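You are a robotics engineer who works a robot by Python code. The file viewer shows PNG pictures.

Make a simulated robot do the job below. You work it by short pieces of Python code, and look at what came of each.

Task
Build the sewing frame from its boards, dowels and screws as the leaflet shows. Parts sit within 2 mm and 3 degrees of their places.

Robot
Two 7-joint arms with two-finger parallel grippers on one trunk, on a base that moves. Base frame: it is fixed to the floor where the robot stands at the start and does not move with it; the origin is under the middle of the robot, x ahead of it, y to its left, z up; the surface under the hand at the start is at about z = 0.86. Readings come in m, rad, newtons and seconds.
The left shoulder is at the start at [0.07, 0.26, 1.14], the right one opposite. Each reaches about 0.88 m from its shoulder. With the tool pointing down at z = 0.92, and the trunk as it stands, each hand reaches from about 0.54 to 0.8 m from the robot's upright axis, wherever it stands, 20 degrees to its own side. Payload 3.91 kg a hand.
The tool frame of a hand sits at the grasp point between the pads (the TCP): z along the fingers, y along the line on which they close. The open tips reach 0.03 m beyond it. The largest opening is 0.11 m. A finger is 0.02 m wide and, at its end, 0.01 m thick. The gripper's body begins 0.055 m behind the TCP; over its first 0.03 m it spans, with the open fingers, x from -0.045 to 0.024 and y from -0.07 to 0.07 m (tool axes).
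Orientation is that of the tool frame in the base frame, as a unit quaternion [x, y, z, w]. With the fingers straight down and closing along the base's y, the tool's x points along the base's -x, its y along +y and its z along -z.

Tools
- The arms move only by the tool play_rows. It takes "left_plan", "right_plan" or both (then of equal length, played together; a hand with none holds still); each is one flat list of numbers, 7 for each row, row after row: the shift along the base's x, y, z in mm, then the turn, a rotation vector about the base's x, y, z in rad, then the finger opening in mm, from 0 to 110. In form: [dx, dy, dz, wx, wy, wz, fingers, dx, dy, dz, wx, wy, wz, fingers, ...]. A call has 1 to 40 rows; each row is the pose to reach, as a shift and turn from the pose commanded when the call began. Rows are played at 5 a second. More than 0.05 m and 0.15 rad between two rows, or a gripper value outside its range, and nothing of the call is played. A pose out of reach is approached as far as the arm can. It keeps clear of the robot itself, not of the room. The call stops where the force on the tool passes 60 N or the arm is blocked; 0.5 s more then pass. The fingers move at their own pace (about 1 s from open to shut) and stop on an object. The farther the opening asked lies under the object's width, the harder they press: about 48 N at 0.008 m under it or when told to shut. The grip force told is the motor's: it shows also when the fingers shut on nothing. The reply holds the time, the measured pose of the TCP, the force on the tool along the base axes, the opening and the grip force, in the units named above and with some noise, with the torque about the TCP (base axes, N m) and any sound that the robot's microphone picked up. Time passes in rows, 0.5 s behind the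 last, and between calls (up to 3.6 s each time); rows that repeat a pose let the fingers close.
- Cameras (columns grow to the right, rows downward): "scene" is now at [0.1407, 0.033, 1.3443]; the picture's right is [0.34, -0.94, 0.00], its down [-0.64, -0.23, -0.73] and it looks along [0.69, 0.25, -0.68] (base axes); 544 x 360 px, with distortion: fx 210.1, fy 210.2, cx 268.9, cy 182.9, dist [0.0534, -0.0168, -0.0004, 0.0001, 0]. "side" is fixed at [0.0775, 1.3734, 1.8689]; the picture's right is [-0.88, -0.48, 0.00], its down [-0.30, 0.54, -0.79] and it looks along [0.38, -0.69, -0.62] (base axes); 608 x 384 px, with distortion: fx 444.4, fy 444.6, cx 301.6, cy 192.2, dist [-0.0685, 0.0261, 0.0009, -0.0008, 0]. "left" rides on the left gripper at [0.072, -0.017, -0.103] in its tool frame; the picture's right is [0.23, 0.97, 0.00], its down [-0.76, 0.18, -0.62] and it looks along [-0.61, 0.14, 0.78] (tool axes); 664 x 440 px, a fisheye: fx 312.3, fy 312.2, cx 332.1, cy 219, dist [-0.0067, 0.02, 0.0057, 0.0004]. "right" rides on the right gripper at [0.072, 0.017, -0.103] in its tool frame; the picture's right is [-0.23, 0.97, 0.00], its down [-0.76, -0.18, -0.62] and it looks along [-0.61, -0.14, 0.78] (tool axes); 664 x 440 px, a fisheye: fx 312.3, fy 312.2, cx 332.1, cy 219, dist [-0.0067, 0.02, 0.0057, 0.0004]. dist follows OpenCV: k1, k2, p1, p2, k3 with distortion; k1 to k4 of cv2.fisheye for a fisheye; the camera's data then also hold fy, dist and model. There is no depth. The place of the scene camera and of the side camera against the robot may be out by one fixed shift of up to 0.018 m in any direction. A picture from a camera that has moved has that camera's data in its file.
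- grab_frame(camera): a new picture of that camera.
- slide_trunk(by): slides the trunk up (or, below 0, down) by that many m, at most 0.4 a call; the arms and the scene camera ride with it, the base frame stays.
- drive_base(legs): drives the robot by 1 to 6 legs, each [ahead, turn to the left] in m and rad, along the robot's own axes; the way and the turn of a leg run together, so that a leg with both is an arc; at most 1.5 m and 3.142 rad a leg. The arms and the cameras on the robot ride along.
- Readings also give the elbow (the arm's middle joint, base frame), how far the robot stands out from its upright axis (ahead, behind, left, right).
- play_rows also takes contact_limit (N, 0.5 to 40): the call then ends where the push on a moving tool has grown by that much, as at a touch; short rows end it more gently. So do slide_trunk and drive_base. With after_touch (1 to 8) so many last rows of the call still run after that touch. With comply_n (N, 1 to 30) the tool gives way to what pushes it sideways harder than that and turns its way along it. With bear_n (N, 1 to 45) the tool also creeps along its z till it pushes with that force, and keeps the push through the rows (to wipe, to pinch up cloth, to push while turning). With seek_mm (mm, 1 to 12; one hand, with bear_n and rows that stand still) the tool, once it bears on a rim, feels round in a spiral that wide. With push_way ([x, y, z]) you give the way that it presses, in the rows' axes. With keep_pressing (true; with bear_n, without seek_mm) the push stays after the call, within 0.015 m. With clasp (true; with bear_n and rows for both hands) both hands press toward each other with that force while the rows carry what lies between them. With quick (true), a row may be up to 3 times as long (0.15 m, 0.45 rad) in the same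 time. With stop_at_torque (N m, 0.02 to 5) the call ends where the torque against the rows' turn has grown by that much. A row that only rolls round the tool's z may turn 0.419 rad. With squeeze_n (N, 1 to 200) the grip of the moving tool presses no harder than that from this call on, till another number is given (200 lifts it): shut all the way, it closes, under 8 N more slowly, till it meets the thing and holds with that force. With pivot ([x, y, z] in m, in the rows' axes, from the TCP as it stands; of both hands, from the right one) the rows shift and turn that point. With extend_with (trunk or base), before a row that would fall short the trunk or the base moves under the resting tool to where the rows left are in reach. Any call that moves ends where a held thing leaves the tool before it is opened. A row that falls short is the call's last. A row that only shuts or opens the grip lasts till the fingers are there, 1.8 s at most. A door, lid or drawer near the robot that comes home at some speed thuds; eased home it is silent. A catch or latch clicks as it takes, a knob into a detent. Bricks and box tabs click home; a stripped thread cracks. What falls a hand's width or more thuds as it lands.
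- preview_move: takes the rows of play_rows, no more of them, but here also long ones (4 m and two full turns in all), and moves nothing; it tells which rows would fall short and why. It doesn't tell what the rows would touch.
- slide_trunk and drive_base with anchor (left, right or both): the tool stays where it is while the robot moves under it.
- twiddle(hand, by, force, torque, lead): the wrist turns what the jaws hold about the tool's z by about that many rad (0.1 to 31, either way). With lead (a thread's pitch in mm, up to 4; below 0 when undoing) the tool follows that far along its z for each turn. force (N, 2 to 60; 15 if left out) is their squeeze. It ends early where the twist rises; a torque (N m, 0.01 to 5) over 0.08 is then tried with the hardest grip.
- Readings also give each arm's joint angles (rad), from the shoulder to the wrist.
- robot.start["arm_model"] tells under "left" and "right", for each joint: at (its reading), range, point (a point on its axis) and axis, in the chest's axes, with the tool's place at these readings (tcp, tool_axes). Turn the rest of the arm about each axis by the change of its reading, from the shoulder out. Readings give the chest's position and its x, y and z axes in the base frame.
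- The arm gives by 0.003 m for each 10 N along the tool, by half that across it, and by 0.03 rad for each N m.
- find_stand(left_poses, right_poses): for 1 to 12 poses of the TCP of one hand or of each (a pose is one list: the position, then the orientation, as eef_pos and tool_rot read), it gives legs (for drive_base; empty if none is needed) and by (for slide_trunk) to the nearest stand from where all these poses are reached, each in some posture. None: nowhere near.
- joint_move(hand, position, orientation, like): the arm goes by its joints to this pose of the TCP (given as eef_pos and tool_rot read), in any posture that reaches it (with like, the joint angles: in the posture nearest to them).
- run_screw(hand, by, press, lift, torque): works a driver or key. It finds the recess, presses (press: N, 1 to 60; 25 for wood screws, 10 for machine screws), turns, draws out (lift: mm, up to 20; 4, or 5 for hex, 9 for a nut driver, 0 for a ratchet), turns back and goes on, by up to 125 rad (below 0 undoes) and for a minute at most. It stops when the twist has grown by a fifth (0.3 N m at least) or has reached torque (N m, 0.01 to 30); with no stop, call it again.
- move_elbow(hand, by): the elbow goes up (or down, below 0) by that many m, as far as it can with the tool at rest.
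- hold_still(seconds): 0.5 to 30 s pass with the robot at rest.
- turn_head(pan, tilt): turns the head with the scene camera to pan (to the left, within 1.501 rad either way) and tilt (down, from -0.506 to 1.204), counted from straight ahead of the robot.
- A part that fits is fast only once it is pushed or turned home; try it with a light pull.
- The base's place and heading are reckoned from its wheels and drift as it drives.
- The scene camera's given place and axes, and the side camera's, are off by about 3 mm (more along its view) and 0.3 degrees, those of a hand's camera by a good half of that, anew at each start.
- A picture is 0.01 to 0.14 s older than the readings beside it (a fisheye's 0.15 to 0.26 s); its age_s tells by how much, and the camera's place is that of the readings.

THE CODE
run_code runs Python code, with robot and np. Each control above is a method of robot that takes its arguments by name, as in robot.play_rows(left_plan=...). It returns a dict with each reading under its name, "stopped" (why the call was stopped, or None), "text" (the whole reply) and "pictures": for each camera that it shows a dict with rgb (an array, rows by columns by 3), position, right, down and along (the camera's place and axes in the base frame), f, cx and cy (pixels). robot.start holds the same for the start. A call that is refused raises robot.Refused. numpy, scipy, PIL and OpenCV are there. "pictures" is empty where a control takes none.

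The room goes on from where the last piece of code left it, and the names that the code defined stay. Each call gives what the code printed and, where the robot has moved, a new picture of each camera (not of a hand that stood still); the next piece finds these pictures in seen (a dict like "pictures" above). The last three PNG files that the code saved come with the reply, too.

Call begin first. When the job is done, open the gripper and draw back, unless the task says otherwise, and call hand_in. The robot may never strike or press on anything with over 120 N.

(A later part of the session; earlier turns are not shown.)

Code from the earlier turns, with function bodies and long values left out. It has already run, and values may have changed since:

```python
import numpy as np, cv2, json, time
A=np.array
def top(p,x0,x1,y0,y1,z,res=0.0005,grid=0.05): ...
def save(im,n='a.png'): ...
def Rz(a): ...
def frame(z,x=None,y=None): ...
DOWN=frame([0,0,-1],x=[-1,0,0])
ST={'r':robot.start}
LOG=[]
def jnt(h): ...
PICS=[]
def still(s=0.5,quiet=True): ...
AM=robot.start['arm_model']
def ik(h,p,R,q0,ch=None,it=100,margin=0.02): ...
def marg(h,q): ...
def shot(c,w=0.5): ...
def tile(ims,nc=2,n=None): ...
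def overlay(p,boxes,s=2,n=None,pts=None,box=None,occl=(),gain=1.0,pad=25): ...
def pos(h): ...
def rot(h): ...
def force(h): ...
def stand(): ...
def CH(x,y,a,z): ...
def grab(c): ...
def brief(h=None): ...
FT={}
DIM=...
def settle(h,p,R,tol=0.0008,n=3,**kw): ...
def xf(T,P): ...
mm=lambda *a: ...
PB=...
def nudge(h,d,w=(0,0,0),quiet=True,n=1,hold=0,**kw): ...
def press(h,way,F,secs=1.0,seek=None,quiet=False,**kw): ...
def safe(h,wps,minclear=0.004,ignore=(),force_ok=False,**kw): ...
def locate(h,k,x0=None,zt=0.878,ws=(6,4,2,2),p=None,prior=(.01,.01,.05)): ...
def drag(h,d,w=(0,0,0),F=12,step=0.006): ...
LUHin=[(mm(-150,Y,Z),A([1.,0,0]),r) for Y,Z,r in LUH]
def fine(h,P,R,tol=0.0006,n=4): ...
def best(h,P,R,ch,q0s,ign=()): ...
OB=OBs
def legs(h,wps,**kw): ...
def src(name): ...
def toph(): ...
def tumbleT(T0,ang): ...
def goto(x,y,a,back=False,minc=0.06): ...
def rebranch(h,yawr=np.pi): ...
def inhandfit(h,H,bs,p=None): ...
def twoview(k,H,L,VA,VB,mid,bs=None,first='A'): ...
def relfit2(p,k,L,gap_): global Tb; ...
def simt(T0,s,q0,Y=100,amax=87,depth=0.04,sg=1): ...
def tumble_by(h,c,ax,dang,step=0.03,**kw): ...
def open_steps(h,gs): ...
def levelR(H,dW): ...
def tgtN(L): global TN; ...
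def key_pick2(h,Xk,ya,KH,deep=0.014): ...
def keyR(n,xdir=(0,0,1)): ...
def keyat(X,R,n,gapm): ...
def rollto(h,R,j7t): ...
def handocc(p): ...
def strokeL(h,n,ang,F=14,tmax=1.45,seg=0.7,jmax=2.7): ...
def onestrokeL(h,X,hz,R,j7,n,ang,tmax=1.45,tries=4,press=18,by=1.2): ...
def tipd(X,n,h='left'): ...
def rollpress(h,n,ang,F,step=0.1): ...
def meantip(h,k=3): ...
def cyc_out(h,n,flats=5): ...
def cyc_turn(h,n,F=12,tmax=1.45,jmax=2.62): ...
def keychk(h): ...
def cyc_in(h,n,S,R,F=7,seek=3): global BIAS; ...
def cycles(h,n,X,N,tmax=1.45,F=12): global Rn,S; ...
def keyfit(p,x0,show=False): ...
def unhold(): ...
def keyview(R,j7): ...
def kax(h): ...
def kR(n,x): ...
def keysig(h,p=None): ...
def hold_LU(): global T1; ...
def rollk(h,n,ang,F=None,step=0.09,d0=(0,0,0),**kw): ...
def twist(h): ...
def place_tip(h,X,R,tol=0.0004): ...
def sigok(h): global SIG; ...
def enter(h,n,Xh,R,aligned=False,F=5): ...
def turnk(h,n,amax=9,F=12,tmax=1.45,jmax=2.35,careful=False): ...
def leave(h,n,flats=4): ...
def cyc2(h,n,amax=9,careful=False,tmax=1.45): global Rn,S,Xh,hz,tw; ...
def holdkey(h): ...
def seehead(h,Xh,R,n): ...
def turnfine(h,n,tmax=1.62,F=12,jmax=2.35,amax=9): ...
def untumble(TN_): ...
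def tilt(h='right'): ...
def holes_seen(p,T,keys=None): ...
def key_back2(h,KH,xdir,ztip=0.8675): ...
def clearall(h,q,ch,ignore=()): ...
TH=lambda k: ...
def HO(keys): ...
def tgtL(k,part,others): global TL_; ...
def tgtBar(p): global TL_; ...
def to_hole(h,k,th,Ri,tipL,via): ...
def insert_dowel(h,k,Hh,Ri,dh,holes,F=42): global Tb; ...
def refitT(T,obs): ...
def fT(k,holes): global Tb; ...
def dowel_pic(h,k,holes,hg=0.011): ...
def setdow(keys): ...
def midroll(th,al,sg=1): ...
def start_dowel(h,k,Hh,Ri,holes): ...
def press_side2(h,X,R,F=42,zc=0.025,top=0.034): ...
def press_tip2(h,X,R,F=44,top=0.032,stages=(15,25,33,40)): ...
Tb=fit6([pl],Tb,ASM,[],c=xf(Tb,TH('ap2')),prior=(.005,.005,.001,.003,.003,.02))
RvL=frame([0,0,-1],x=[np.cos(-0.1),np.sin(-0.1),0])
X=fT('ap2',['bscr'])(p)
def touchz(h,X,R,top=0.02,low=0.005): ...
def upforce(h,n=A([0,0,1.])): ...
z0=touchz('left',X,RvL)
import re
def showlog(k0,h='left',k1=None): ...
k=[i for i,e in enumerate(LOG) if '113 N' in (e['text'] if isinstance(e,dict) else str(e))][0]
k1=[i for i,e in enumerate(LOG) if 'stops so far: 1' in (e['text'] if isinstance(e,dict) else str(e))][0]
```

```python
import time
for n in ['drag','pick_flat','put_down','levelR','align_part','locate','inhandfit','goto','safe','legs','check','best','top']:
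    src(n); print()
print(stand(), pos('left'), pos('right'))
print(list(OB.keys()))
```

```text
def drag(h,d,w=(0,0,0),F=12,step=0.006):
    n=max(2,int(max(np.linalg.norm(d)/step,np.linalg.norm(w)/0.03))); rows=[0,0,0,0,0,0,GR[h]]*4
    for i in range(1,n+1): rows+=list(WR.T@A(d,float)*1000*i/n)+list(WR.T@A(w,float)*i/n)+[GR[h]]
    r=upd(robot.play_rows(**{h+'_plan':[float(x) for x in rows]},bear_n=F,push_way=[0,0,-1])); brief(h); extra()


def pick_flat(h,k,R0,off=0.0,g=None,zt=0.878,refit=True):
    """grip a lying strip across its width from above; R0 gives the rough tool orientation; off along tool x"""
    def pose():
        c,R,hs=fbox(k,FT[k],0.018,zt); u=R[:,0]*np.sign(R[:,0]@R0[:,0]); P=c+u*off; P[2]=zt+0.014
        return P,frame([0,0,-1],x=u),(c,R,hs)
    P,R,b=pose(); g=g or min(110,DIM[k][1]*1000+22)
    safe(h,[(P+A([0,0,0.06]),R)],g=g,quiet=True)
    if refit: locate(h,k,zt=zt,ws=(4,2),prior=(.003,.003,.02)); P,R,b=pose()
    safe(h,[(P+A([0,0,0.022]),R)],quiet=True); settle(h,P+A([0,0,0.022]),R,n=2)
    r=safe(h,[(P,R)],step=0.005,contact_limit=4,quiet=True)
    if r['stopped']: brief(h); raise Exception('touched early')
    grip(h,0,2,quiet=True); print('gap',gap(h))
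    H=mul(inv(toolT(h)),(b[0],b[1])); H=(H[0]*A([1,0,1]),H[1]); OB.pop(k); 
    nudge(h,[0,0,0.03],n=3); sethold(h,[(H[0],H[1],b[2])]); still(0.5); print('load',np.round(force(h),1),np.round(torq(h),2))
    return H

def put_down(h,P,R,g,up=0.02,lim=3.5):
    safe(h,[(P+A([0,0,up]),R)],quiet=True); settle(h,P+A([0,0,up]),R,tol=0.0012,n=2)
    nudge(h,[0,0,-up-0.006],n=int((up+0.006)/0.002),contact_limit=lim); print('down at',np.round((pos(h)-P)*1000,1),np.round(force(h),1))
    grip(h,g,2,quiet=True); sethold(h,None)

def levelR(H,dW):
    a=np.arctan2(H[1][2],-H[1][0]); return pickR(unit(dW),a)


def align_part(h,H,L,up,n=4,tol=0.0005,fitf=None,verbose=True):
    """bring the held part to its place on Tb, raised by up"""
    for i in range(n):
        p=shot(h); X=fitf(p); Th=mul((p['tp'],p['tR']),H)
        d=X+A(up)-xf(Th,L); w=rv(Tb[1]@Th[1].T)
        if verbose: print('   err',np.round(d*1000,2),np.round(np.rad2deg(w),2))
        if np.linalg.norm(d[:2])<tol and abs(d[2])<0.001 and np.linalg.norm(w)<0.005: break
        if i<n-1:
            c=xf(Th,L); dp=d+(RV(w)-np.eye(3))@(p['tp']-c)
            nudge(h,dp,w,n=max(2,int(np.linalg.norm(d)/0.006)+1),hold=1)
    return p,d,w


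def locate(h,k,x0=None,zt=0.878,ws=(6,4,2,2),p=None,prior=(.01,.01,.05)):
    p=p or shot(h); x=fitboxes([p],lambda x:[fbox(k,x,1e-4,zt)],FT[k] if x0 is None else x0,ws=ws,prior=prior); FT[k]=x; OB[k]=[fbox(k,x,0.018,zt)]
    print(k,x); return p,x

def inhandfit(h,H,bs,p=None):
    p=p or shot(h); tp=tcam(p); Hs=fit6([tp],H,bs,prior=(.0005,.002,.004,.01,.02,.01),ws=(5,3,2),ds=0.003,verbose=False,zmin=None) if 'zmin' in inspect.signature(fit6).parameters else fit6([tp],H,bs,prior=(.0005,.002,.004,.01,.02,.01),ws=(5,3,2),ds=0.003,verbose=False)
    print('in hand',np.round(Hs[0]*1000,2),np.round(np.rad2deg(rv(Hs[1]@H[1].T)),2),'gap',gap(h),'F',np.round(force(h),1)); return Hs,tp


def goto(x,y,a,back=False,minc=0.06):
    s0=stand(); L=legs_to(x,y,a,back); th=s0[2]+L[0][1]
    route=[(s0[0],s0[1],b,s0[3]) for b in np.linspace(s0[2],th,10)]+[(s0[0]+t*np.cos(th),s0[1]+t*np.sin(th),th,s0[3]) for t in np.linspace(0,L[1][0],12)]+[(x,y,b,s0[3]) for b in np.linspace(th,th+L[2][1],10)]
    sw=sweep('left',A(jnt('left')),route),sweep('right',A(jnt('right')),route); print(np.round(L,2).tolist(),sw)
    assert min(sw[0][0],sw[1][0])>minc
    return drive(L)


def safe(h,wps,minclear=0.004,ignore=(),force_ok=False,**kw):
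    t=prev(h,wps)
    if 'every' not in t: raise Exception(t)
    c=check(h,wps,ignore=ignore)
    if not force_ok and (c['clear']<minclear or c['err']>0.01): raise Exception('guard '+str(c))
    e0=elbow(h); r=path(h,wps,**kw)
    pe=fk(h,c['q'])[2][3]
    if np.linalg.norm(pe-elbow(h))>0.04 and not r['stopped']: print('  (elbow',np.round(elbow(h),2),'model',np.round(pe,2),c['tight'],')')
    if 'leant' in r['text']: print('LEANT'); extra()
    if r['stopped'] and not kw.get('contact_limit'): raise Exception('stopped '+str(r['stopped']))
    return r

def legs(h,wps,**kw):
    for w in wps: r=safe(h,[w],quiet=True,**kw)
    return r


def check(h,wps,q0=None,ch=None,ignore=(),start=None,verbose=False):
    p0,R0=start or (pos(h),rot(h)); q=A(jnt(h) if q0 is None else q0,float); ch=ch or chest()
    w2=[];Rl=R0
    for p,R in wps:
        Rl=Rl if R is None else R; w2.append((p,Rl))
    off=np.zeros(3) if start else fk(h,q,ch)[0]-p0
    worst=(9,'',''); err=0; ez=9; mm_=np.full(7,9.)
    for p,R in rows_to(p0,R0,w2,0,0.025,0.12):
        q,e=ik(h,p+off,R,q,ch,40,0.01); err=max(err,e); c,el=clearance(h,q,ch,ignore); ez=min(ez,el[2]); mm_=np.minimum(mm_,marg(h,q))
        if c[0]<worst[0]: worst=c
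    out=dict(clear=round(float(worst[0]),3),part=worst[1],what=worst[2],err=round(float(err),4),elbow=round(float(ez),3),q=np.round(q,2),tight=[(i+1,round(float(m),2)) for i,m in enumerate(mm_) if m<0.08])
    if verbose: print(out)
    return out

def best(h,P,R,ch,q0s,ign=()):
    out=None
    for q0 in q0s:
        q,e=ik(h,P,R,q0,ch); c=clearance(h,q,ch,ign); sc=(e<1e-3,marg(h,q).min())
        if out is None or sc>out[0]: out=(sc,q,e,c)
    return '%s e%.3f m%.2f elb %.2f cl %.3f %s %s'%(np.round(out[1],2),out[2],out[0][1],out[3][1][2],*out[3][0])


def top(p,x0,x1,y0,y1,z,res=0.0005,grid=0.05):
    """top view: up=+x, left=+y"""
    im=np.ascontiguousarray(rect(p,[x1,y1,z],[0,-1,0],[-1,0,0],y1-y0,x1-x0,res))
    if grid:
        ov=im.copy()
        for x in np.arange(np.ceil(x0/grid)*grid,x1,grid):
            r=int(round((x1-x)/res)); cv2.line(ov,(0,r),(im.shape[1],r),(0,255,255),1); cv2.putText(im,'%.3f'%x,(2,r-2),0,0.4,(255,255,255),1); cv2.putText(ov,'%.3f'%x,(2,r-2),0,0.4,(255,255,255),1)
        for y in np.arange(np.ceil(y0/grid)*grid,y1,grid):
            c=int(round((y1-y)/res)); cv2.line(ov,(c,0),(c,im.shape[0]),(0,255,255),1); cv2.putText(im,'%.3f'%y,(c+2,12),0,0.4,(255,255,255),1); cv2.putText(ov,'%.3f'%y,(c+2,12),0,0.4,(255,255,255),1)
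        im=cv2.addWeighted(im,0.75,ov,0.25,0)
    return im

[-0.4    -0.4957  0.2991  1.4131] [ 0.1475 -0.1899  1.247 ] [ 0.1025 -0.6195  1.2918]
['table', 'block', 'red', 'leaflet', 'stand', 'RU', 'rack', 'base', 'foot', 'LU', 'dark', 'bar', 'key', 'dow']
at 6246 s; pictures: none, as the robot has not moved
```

```python
for n in ['shot','grab','look','save','tile','pickR','fbox','relfit','twoview','topgrip','sethold','nudge','nudge2','harder','press','unload','TH','HO']:
    src(n); print()
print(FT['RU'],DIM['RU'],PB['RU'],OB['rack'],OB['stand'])
ps=grab('scene'); pd=grab('side')
save(tile([ps['rgb'],pd['rgb']]),'a.png') if False else None
```

```text
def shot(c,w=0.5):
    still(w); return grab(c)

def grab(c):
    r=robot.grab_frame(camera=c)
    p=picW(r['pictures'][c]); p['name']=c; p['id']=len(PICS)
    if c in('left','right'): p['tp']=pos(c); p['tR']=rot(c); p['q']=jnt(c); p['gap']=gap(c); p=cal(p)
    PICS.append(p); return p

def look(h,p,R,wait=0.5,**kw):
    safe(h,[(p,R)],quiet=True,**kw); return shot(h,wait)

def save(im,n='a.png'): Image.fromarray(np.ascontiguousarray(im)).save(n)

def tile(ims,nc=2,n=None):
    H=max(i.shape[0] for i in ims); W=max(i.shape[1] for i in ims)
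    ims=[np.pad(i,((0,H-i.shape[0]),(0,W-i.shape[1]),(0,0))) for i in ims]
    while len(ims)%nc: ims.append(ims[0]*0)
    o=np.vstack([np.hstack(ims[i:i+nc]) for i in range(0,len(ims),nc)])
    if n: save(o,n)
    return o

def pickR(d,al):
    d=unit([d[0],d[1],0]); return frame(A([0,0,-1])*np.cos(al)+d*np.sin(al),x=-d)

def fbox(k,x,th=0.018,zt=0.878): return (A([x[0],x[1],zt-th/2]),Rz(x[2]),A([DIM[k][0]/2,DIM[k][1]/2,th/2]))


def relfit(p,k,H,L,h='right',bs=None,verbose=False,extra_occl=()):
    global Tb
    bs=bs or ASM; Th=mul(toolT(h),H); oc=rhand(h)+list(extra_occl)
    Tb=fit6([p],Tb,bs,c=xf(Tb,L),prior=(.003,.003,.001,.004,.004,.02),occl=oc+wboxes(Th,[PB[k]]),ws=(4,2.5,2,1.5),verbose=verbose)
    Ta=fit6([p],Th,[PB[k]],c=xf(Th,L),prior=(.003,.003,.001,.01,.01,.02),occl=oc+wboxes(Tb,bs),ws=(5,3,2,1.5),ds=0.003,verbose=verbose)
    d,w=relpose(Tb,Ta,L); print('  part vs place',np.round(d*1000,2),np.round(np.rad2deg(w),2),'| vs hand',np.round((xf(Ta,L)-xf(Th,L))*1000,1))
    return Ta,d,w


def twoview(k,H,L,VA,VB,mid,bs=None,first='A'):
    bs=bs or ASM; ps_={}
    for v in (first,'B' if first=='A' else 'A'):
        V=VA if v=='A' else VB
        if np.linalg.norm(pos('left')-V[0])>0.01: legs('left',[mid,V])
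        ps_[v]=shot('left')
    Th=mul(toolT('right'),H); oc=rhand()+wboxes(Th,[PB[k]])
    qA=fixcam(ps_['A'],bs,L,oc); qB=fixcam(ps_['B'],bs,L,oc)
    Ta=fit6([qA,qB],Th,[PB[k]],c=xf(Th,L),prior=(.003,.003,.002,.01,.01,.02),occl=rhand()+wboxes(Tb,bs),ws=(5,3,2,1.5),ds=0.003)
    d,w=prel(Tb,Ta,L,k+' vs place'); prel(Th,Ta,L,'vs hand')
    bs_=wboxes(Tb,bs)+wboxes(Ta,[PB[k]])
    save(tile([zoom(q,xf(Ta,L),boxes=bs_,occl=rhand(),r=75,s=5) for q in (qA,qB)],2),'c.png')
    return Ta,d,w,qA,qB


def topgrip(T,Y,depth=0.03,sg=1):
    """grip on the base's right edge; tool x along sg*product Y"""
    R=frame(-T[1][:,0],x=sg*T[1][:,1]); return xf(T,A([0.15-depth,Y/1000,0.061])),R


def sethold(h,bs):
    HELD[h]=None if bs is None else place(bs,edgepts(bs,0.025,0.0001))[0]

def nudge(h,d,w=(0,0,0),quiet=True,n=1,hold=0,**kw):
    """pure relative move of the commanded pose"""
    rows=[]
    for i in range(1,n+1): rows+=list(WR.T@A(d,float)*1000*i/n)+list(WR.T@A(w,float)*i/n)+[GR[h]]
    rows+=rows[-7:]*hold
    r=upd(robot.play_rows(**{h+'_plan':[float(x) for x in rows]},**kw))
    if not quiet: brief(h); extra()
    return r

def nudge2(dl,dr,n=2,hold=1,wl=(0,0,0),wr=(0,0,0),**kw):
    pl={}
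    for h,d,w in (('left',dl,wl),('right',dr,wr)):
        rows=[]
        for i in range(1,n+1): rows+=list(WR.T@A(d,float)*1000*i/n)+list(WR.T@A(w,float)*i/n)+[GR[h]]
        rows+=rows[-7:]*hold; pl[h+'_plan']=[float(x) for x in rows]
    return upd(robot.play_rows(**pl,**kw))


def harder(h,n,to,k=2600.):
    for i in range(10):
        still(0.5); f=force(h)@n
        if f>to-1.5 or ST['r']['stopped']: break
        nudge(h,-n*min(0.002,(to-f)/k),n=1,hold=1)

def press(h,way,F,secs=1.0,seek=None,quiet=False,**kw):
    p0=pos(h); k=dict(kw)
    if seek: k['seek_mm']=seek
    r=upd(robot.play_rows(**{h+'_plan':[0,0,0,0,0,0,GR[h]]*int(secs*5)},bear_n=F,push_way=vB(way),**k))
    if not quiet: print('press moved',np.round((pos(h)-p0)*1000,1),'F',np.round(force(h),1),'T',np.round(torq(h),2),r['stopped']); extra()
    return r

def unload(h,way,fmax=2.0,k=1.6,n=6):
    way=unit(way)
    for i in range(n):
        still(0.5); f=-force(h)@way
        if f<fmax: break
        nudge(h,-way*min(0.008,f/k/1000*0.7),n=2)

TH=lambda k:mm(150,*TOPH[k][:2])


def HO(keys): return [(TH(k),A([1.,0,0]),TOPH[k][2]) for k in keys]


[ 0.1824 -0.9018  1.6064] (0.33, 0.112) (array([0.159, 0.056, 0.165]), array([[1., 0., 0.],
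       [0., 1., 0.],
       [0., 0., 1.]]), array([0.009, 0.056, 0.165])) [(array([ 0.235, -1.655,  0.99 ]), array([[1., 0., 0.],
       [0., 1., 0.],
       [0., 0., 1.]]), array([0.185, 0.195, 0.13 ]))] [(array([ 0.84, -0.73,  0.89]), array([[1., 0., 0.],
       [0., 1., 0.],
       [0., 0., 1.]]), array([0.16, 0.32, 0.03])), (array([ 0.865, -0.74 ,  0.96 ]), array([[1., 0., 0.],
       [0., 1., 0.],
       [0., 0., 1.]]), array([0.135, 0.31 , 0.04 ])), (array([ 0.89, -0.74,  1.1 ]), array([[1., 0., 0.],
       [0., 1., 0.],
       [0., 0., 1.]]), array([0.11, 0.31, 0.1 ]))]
at 6246 s; pictures: none, as the robot has not moved
```

```python
tile([ps['rgb'],pd['rgb']],2,'a.png')
pr=grab('right'); pl=grab('left'); tile([pl['rgb'],pr['rgb']],2,'b.png')
print(Tb, stand()); print(ST['r']['text'][:1500])
```

```text
(array([ 0.0263, -0.2493,  1.0272]), array([[-0.0004,  0.9998,  0.0191],
       [ 0.0026, -0.0191,  0.9998],
       [ 1.    ,  0.0004, -0.0026]])) [-0.4    -0.4957  0.2991  1.4131]
t: 6246.3
left_eef_pos: [0.3573, 0.5967, 1.247]
left_tool_rot: [1.0, -0.007, 0.002, -0.003]
left_force: [0.2, -0.9, 1.1]
left_wrist_torque: [-0.01, -0.01, 0.0]
left_finger_gap: 0.0002
left_grasp_force: 0.1
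left_joint angles: [1.986, 0.131, -2.091, 1.267, -1.253, 0.522, -0.857]
left_elbow: [0.1238, 0.6662, 1.5541]
right_eef_pos: [0.3491, 0.1648, 1.2918]
right_tool_rot: [0.981, 0.192, -0.001, -0.002]
right_force: [0.1, -0.4, 0.3]
right_wrist_torque: [0.02, -0.03, 0.02]
right_finger_gap: 0.0301
right_grasp_force: 0.1
right_joint angles: [2.285, 0.658, -2.08, 2.15, -1.229, 0.438, -0.148]
right_elbow: [0.3112, -0.0716, 1.608]
left joints allow a turn about the tool's z of: [2.443, -3.84]
trunk travel left (down, up): [-0.923, 0.017]
robot x, y, heading: [-0.1596, 0.2438, 0.384]
stands out: [0.711, 0.284, 0.363, 0.548]
chest position: [-0.1622, 0.2453, 1.4131]
chest axes: [[0.927, 0.3751, -0.0002], [-0.3751, 0.927, 0.0001], [0.0002, 0.0, 1.0]]
head pan, tilt: [0.099, 0.752]
stops so far: 4, the hardest at 113 N
at 6246 s; pictures: a.png, b.png
```

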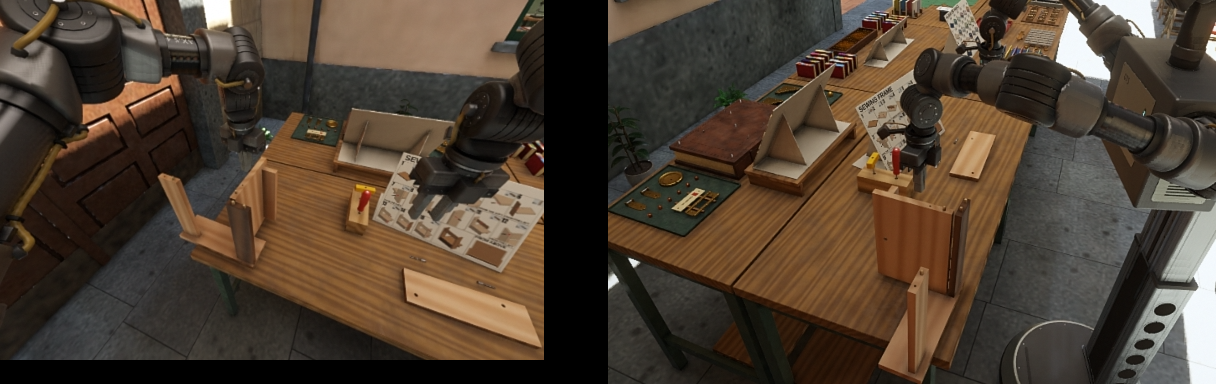

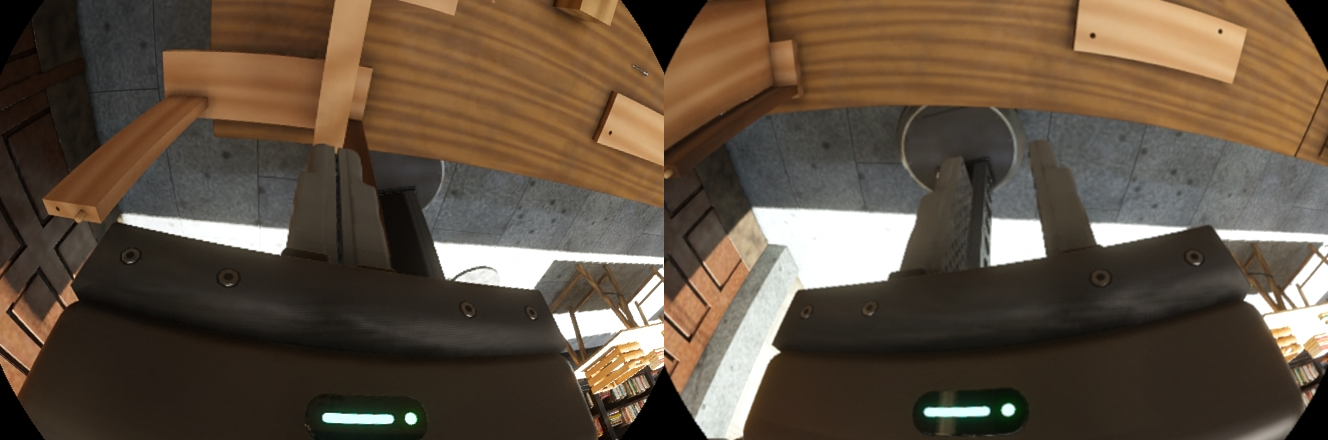

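```python
for n in ['CH','touchz','trunk','frame','rhand','fixcam','clearance','jmove','jcheck','rebranch','settle']:
    src(n); print()
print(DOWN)
for P in ([0.195,-0.90,0.93],[0.03,-0.90,0.91],[0.03,-0.70,0.91]):
    for tz in (1.41,1.3):
        s=stand(); print(P,tz,best('right',A(P),DOWN,CH(s[0],s[1],s[2],tz),[A(jnt('right'))],ign=('RU',)))
```

```text
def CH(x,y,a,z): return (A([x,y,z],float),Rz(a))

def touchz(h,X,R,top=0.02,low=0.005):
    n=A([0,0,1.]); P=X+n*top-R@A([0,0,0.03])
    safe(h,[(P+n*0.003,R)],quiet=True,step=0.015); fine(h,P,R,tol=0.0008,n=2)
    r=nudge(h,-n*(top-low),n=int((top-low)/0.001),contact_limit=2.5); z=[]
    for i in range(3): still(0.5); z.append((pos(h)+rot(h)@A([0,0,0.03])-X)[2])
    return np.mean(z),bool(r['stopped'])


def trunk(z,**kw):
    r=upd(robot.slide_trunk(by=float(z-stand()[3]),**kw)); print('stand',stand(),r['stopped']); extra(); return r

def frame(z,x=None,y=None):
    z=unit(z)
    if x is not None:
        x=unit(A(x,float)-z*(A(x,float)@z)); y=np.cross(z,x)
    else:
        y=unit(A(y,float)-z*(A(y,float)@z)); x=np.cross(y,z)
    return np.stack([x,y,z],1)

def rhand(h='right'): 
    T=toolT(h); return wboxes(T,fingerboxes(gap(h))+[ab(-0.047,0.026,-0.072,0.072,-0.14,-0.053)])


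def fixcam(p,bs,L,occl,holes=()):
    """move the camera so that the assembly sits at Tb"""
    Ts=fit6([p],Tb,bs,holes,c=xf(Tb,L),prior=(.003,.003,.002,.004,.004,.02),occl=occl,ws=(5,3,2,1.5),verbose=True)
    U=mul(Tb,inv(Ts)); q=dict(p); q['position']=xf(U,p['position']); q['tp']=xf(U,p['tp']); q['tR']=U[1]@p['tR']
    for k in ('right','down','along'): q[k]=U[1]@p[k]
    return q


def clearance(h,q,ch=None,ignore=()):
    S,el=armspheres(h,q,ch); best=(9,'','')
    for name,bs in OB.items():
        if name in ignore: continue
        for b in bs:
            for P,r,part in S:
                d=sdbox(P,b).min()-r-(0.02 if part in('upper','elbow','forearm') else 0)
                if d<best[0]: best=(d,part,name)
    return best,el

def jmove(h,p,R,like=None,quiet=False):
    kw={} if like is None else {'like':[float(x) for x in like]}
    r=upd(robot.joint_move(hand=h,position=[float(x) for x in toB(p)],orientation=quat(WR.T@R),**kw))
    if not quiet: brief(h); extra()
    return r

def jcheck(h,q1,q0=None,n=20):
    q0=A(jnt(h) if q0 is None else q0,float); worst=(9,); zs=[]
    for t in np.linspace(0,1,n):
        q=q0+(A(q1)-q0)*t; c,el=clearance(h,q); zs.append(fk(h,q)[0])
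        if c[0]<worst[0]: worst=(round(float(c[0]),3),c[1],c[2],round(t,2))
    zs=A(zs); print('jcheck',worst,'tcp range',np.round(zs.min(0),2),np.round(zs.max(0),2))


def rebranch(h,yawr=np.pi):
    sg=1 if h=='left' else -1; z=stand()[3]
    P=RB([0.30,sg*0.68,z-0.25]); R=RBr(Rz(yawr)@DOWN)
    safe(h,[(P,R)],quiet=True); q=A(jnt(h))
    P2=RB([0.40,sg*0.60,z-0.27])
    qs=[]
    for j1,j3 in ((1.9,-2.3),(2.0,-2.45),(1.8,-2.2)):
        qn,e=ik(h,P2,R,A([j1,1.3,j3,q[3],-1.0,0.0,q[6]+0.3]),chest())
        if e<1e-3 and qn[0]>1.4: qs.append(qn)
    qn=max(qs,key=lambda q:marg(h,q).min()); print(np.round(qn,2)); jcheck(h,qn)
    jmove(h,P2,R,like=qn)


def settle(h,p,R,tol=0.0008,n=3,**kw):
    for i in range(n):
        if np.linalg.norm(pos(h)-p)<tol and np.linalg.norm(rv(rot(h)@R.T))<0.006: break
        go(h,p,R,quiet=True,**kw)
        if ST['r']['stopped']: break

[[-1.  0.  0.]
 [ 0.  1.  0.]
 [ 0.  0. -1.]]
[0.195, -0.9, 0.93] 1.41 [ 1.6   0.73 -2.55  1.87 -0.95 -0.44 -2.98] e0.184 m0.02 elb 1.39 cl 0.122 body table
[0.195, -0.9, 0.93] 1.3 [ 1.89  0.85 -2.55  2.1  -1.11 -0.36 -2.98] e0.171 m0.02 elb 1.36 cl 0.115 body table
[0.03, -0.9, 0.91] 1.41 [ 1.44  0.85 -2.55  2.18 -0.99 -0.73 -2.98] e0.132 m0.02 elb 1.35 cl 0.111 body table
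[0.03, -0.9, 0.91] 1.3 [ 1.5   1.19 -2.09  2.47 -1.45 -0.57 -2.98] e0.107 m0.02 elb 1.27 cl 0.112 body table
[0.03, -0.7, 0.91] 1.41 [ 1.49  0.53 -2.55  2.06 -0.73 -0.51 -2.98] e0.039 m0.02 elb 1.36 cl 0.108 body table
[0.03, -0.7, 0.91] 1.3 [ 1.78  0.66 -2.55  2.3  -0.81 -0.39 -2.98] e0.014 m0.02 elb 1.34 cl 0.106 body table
at 6246 s; pictures: none, as the robot has not moved
```

```python
DF=Rz(np.pi)@DOWN
s=stand()
for P in ([0.195,-0.90,0.93],[0.03,-0.90,0.91],[0.03,-0.70,0.91]):
    for tz in (1.41,1.3):
        print(P,tz,best('right',A(P),DF,CH(s[0],s[1],s[2],tz),[A(jnt('right'))],ign=('RU',)))
print(robot.start['arm_model']['right'].keys() if isinstance(robot.start['arm_model']['right'],dict) else '')
src('marg'); src('ik'); src('armspheres')
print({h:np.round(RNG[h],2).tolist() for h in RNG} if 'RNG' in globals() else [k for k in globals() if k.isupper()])
```

```text
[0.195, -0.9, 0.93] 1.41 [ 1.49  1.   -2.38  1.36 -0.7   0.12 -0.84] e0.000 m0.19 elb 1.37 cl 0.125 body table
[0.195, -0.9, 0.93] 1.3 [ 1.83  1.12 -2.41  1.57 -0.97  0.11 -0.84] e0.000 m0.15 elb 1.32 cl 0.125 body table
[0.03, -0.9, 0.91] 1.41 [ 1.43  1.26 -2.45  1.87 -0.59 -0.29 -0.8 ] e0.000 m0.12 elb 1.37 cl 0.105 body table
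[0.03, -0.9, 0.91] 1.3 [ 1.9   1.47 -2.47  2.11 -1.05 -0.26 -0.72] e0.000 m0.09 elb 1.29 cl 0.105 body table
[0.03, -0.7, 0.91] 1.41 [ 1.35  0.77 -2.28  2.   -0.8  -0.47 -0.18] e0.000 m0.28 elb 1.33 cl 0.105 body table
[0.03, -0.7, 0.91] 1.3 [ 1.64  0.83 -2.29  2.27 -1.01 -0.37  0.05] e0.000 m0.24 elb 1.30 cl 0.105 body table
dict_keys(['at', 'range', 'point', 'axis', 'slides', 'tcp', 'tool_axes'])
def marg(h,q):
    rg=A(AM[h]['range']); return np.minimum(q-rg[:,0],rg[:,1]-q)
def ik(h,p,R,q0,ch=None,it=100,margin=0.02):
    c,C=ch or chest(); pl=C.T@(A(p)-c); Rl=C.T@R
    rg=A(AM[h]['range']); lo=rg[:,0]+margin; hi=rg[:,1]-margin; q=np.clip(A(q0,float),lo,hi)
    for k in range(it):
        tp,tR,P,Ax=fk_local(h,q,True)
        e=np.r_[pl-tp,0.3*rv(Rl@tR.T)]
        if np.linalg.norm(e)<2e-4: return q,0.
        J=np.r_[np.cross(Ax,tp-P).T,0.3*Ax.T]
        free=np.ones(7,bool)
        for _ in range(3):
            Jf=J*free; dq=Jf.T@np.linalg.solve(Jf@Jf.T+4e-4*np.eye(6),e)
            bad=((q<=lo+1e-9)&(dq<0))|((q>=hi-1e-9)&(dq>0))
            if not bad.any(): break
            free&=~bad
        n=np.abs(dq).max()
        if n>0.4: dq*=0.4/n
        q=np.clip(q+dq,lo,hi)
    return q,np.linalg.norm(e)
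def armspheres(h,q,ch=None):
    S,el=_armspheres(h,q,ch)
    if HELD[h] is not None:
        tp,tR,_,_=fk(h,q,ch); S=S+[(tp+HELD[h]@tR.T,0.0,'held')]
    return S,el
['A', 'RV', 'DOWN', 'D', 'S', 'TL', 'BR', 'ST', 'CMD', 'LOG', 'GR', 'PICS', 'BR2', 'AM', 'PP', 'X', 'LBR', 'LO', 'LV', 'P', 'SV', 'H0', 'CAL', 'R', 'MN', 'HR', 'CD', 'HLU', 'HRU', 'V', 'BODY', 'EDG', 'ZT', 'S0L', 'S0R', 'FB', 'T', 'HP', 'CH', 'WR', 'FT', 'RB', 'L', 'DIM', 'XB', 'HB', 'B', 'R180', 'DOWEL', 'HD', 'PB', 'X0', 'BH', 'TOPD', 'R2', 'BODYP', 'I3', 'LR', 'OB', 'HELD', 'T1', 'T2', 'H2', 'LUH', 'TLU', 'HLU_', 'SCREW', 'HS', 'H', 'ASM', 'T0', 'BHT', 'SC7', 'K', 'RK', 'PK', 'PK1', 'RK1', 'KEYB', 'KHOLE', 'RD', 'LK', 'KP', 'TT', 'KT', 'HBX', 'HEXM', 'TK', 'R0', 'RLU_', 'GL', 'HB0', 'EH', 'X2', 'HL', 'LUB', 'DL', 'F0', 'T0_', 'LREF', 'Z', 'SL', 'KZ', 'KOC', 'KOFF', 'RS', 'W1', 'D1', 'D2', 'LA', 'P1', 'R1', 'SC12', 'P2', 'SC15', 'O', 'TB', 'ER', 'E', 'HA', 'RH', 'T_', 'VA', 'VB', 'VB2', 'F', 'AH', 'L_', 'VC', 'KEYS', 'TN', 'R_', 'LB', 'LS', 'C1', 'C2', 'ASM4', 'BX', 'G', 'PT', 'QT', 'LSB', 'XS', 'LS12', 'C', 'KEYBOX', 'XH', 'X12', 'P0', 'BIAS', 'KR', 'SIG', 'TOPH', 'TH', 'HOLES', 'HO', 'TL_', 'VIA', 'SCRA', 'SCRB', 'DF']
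at 6246 s; pictures: none, as the robot has not moved
```

```python
print(np.round(AM['right']['range'],2).tolist())
RLa=frame([1,0,0],x=[0,-1,0]); RLb=frame([1,0,0],x=[0,1,0])
qs_log=[A(e['q']) for e in PICS if e.get('name')=='right' and 'q' in e and abs(e['tR'][2,2])<0.3]
print(len(qs_log)); 
for e in [e for e in PICS if e.get('name')=='right' and 'q' in e and abs(e['tR'][2,2])<0.2][::12]: print(e['id'],np.round(e['tp'],2),np.round(e['tR'][:,2],1),np.round(e['tR'][:,0],1),np.round(e['q'],2))
s=stand()
for y in (-0.6,-0.48): print(y,best('right',A([0.03,y,0.91]),DF,CH(*s),[A(jnt('right'))],ign=('RU',)))
```

```text
[[-1.15, 2.97], [-0.4, 2.57], [-2.57, 2.57], [0.03, 2.51], [-1.47, 1.47], [-2.01, 2.01], [-3.0, 3.0]]
18
109 [ 0.24 -0.31  1.05] [ 0.3  1.  -0. ] [ 1.  -0.3  0. ] [ 0.98  0.84 -1.57  2.03  0.14  0.16 -0.56]
379 [-0.08  0.02  1.16] [1.  0.3 0. ] [-0. -0.  1.] [ 1.12  0.54 -1.65  2.24  0.76 -0.9  -2.44]
-0.6 [ 1.36  0.48 -2.26  1.91 -0.87 -0.42  0.08] e0.000 m0.31 elb 1.32 cl 0.105 body table
-0.48 [ 1.37  0.16 -2.22  1.7  -0.91 -0.28  0.24] e0.000 m0.34 elb 1.32 cl 0.105 body table
at 6246 s; pictures: none, as the robot has not moved
```

```python
def bq(h,P,R,ch,q0s,ign=()):
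    out=None
    for q0 in q0s:
        q,e=ik(h,P,R,q0,ch); sc=(e<1e-3,marg(h,q).min())
        if out is None or sc>out[0]: out=(sc,q,e)
    return out[1],(out[0][1] if out[0][0] else -out[2])
Q0=[A([1.12,0.54,-1.65,2.24,0.76,-0.9,j7]) for j7 in (-2.4,-0.8,0.8,2.4)]+[A([1.2,0.8,-2.0,2.0,0,-1.0,j7]) for j7 in (-2,0,2)]+[A([0.6,0.8,-1.0,2.0,0,-0.5,j7]) for j7 in (-2,0,2)]
res=[]
for nm,R in (('a',RLa),('b',RLb)):
  for x in (-0.58,-0.66,-0.74):
    for y in (-0.25,-0.1,0.05,0.2):
      for a in (-0.5,-0.25,0.0):
        q1,m1=bq('right',A([-0.032,-0.55,0.869]),R,CH(x,y,a,1.25),Q0[:7])
        q2,m2=bq('right',A([0.036,-0.149,1.2]),R,CH(x,y,a,1.38),[q1])
        res.append((min(m1,m2),nm,x,y,a,round(m1,2),round(m2,2),np.round(q1,2),np.round(q2,2)))
res.sort(key=lambda r:-r[0])
for nm in 'ab':
    for r in [r for r in res if r[1]==nm][:7]: print(r[1:])
```

```text
('a', -0.66, 0.05, -0.25, np.float64(0.56), np.float64(0.66), array([ 0.79,  0.56, -1.31,  0.59,  0.58,  0.36, -0.2 ]), array([ 1.03,  0.26, -1.45,  1.5 ,  0.66, -0.78, -0.77]))
('a', -0.74, -0.1, 0.0, np.float64(0.71), np.float64(0.52), array([ 0.71,  0.73, -1.41,  1.01,  0.76, -0.12, -0.27]), array([ 1.04,  0.12, -1.39,  1.22,  0.79, -0.83, -0.84]))
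('a', -0.66, 0.05, 0.0, np.float64(0.57), np.float64(0.5), array([ 0.62,  0.93, -1.5 ,  0.86,  0.89,  0.08,  0.03]), array([ 0.99,  0.57, -1.48,  1.76,  0.96, -0.9 , -0.93]))
('a', -0.58, 0.05, -0.25, np.float64(0.71), np.float64(0.49), array([ 0.71,  0.82, -1.48,  1.02,  0.76,  0.15, -0.19]), array([ 0.92,  0.33, -1.48,  1.81,  0.97, -0.86, -1.11]))
('a', -0.58, 0.05, -0.5, np.float64(0.68), np.float64(0.46), array([ 0.81,  0.44, -1.29,  0.71,  0.43,  0.4 , -0.39]), array([ 0.92,  0.06, -1.41,  1.57,  0.63, -0.74, -0.95]))
('a', -0.66, -0.1, 0.0, np.float64(0.53), np.float64(0.31), array([ 0.61,  0.89, -1.5 ,  1.33,  0.94, -0.23, -0.37]), array([ 0.92,  0.15, -1.4 ,  1.53,  1.16, -0.89, -1.27]))
('a', -0.58, -0.1, -0.25, np.float64(0.62), np.float64(0.29), array([ 0.67,  0.75, -1.54,  1.41,  0.85, -0.17, -0.51]), array([ 0.84, -0.09, -1.46,  1.56,  1.18, -0.83, -1.42]))
('b', -0.58, 0.05, -0.5, np.float64(0.35), np.float64(0.44), array([ 0.79,  0.44, -1.17,  0.74,  0.34,  0.42,  2.65]), array([ 0.85,  0.04, -1.31,  1.57,  0.59, -0.7 ,  2.11]))
('b', -0.66, -0.1, 0.0, np.float64(0.32), np.float64(0.37), array([ 0.49,  0.88, -1.27,  1.35,  0.84, -0.16,  2.68]), array([ 0.83,  0.11, -1.24,  1.54,  1.09, -0.81,  1.77]))
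('b', -0.74, -0.1, 0.0, np.float64(0.3), np.float64(0.48), array([ 0.59,  0.71, -1.12,  1.04,  0.63, -0.02,  2.7 ]), array([ 0.94,  0.07, -1.19,  1.22,  0.78, -0.73,  2.11]))
('b', -0.58, -0.1, -0.25, np.float64(0.46), np.float64(0.29), array([ 0.56,  0.74, -1.33,  1.43,  0.74, -0.11,  2.54]), array([ 0.74, -0.12, -1.33,  1.58,  1.1 , -0.75,  1.63]))
('b', -0.66, -0.1, -0.25, np.float64(0.44), np.float64(0.24), array([ 0.64,  0.56, -1.18,  1.14,  0.55, -0.01,  2.56]), array([ 0.87, -0.16, -1.26,  1.26,  0.81, -0.69,  1.97]))
('b', -0.66, 0.05, -0.25, np.float64(0.2), np.float64(0.63), array([ 0.75,  0.57, -1.14,  0.65,  0.46,  0.4 ,  2.8 ]), array([ 0.93,  0.23, -1.28,  1.51,  0.62, -0.73,  2.24]))
('b', -0.58, 0.2, 0.0, np.float64(0.16), np.float64(0.45), array([ 0.43,  0.86, -0.57,  0.34,  0.38,  0.91,  2.85]), array([ 0.43,  0.89, -0.77,  2.06,  0.56, -0.7 ,  2.24]))
at 6246 s; pictures: none, as the robot has not moved
```

```python
legs('right',[(A([0.12,-0.80,1.22]),DF),(A([0.15,-0.90,1.08]),DF)],g=80)
p=shot('right'); p,x=locate('right','RU',p=p)
save(top(p,0.05,0.36,-1.12,-0.68,0.878),'a.png'); save(overlay(p,OB['RU']) if True else None,'b.png') if False else None
brief('right')
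```

```text
n [225] med 0.05 in 0.99
RU [ 0.1814 -0.9033  1.6061]
right p [ 0.1497 -0.8994  1.081 ] z [ 0.004 -0.002 -1.   ] x [1.    0.001 0.004] gap 0.0798 0.0 F [0.2 0.3 0.4] T [ 0.04  0.01 -0.03] j [ 1.9   1.29 -2.26  1.79 -1.2   0.   -0.8 ]
at 6251 s; pictures: scene, right, side, a.png
```

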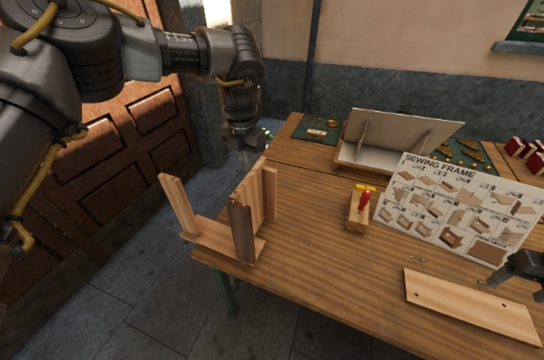

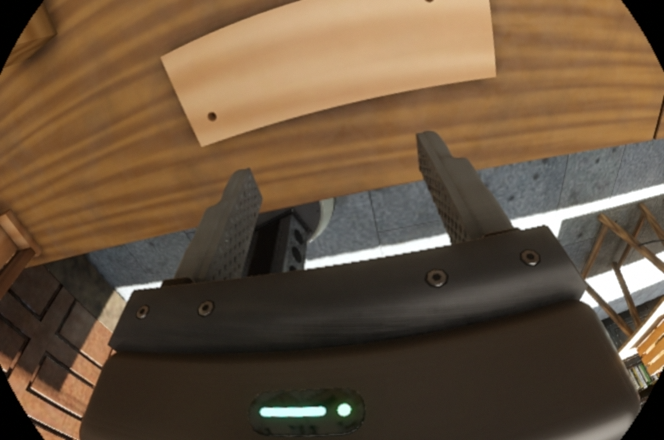

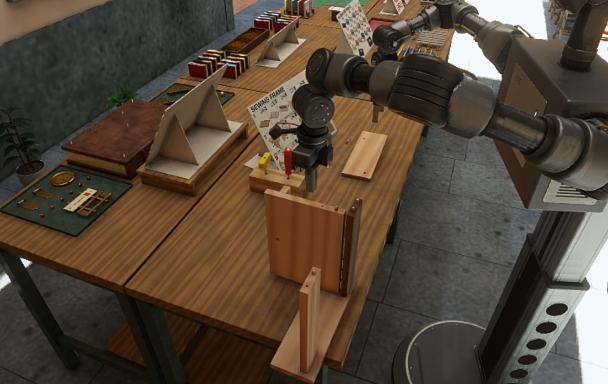

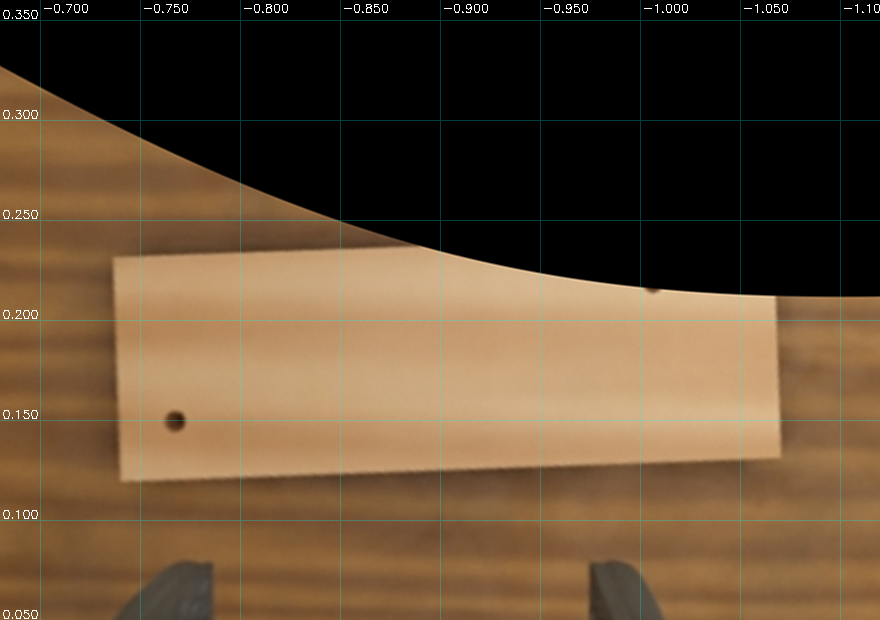

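```python
P=A([0.190,-0.903,0.878+0.03+0.012])
safe('right',[(P,DF)],ignore=('RU',),quiet=True)
r=nudge('right',[0,0,-0.016],n=8,contact_limit=3); brief('right'); print(r['stopped'])
pA=pos('right')
drag('right',[-0.10,0.17,0],[0,0,-0.02],F=12)
p=shot('right'); d=pos('right')-pA
p,x=locate('right','RU',x0=A(FT['RU'])+A([d[0],d[1],-0.02]),p=p)
```

```text
right p [ 0.1908 -0.9033  0.9075] z [ 0.     0.004 -1.   ] x [1.    0.001 0.   ] gap 0.0798 0.0 F [0.4 0.9 1.1] T [-0.02 -0.01  0.07] j [ 1.29  1.03 -2.12  1.28 -0.77  0.07 -0.95]
STOPPED: stopped in row 8 (right hand): the force on the tool changed by as much as was asked; the commanded pose now lies on the row's line, as far along as the tool got
stopped in row 8 (right hand): the force on the tool changed by as much as was asked; the commanded pose now lies on the row's line, as far along as the tool got
right p [ 0.1464 -0.8309  0.9075] z [ 0.  0. -1.] x [ 1.    -0.005  0.   ] gap 0.0798 0.0 F [-0.5 -0.4 -0.1] T [0.03 0.03 0.  ] j [ 1.27  1.02 -2.06  1.56 -0.82 -0.14 -0.74]
STOPPED: stopped in row 20 (right hand): the force on the tool passed its limit at 75 N (the readings are from after the stop); the commanded pose is now the measured one
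n [7] med 0.13 in 1.00
RU [ 0.1398 -0.8358  1.6013]
at 6259 s; hardest force stop 75 N; pictures: scene, right, side
```

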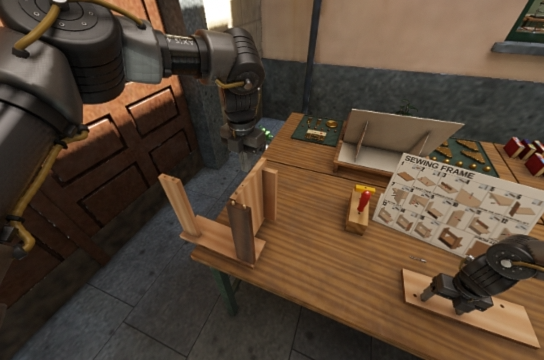

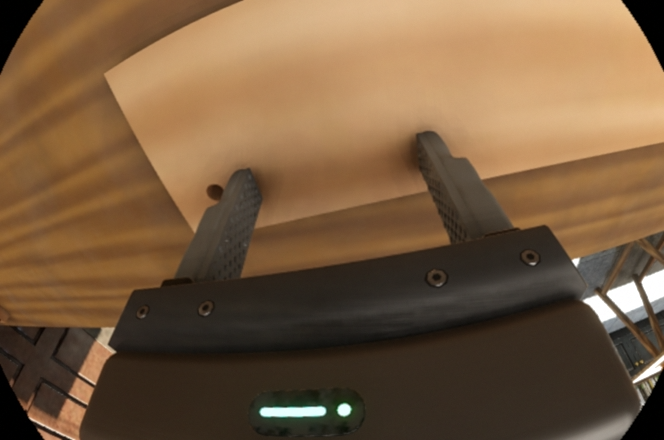

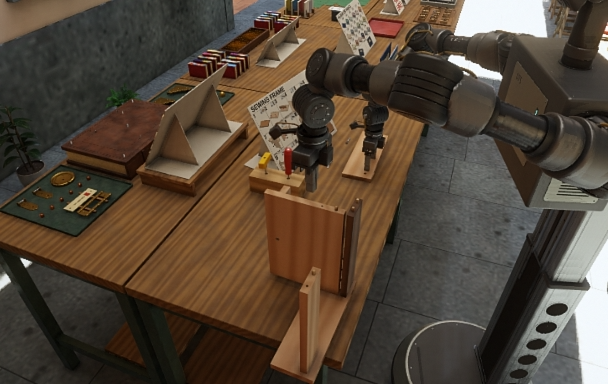

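```python
nudge('right',[0,0,0.03],n=3)
legs('right',[(A([0.22,-0.90,1.06]),DF)],ignore=('RU',))
p=shot('right'); p,x=locate('right','RU',x0=A([0.1814,-0.9033,1.6061]),p=p,ws=(10,6,4,2,2))
save(top(p,0.05,0.36,-1.12,-0.68,0.878),'a.png'); brief('right'); print(ST['r']['text'][-300:])
```

```text
n [248] med 0.08 in 0.97
RU [ 0.1791 -0.9006  1.608 ]
right p [ 0.219  -0.8988  1.0602] z [ 0.004  0.002 -1.   ] x [ 1.    -0.007  0.004] gap 0.0798 0.1 F [-0.2  0.2  0.2] T [ 0.01 -0.    0.  ] j [ 1.65  1.14 -2.04  1.45 -1.18  0.08 -0.95]
-0.925, 0.015]
robot x, y, heading: [-0.1596, 0.2438, 0.384]
stands out: [0.711, 0.284, 0.362, 0.664]
chest position: [-0.1626, 0.244, 1.4128]
chest axes: [[0.927, 0.3751, -0.0002], [-0.3751, 0.927, 0.0002], [0.0003, -0.0001, 1.0]]
head pan, tilt: [0.099, 0.752]
stops so far: 5, the hardest at 113 N
at 6263 s; pictures: scene, right, side, a.png
```

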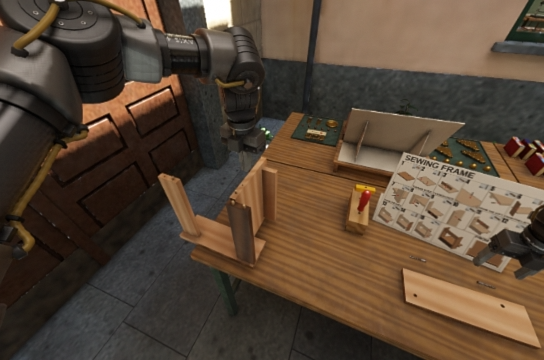

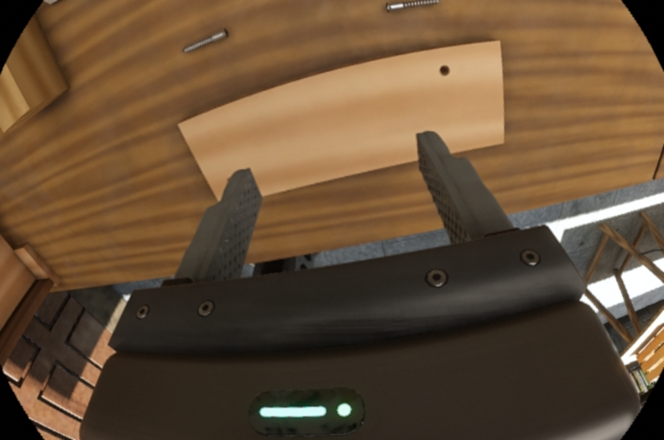

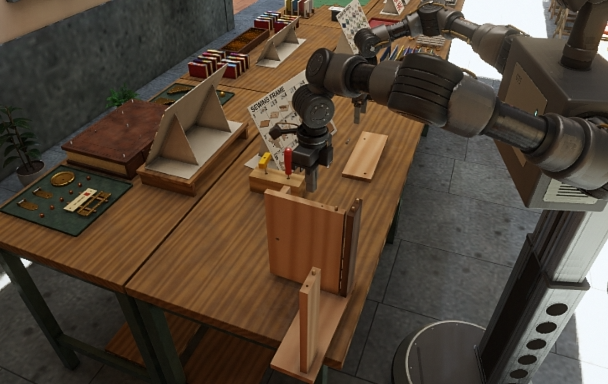

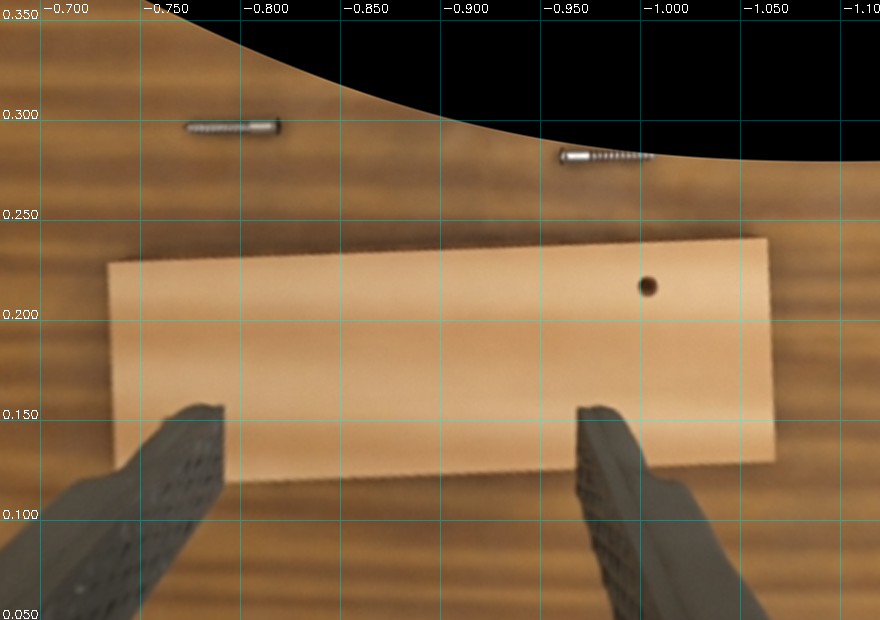

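```python
P=A([0.2535,-0.900,0.896])
safe('right',[(P+A([0,0,0.04]),DF)],ignore=('RU',),quiet=True); settle('right',P+A([0,0,0.04]),DF,n=2)
r=safe('right',[(P,DF)],ignore=('RU',),step=0.004,contact_limit=3,quiet=True); print(r['stopped']); brief('right')
if not r['stopped']:
    r=nudge('right',[-0.14,0.02,0],n=30,contact_limit=10); print(r['stopped']); brief('right')
    p=shot('right'); d=pos('right')-P
    p,x=locate('right','RU',x0=A([pos('right')[0]-0.066,-0.9+d[1],np.pi/2]),p=p,ws=(14,10,6,4,2,2))
    save(top(p,-0.08,0.25,-1.12,-0.68,0.878),'a.png')
```

```text
None
right p [ 0.254  -0.8979  0.8969] z [ 0.     0.002 -1.   ] x [1.    0.003 0.   ] gap 0.0798 0.0 F [ 0.  -0.9  0.8] T [-0.01  0.01 -0.01] j [ 1.22  0.84 -2.05  0.88 -0.83  0.25 -1.08]
stopped in row 20 (right hand): the force on the tool changed by as much as was asked; the commanded pose now lies on the row's line, as far along as the tool got
right p [ 0.1696 -0.8874  0.8958] z [ 0.     0.002 -1.   ] x [1.    0.003 0.   ] gap 0.0798 0.0 F [0.8 0.  0.7] T [0.   0.02 0.01] j [ 1.2   1.04 -2.02  1.35 -0.78 -0.03 -0.93]
STOPPED: stopped in row 20 (right hand): the force on the tool changed by as much as was asked; the commanded pose now lies on the row's line, as far along as the tool got
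n [96] med 0.07 in 0.98
RU [ 0.1    -0.8956  1.5781]
at 6273 s; pictures: scene, right, side, a.png
```

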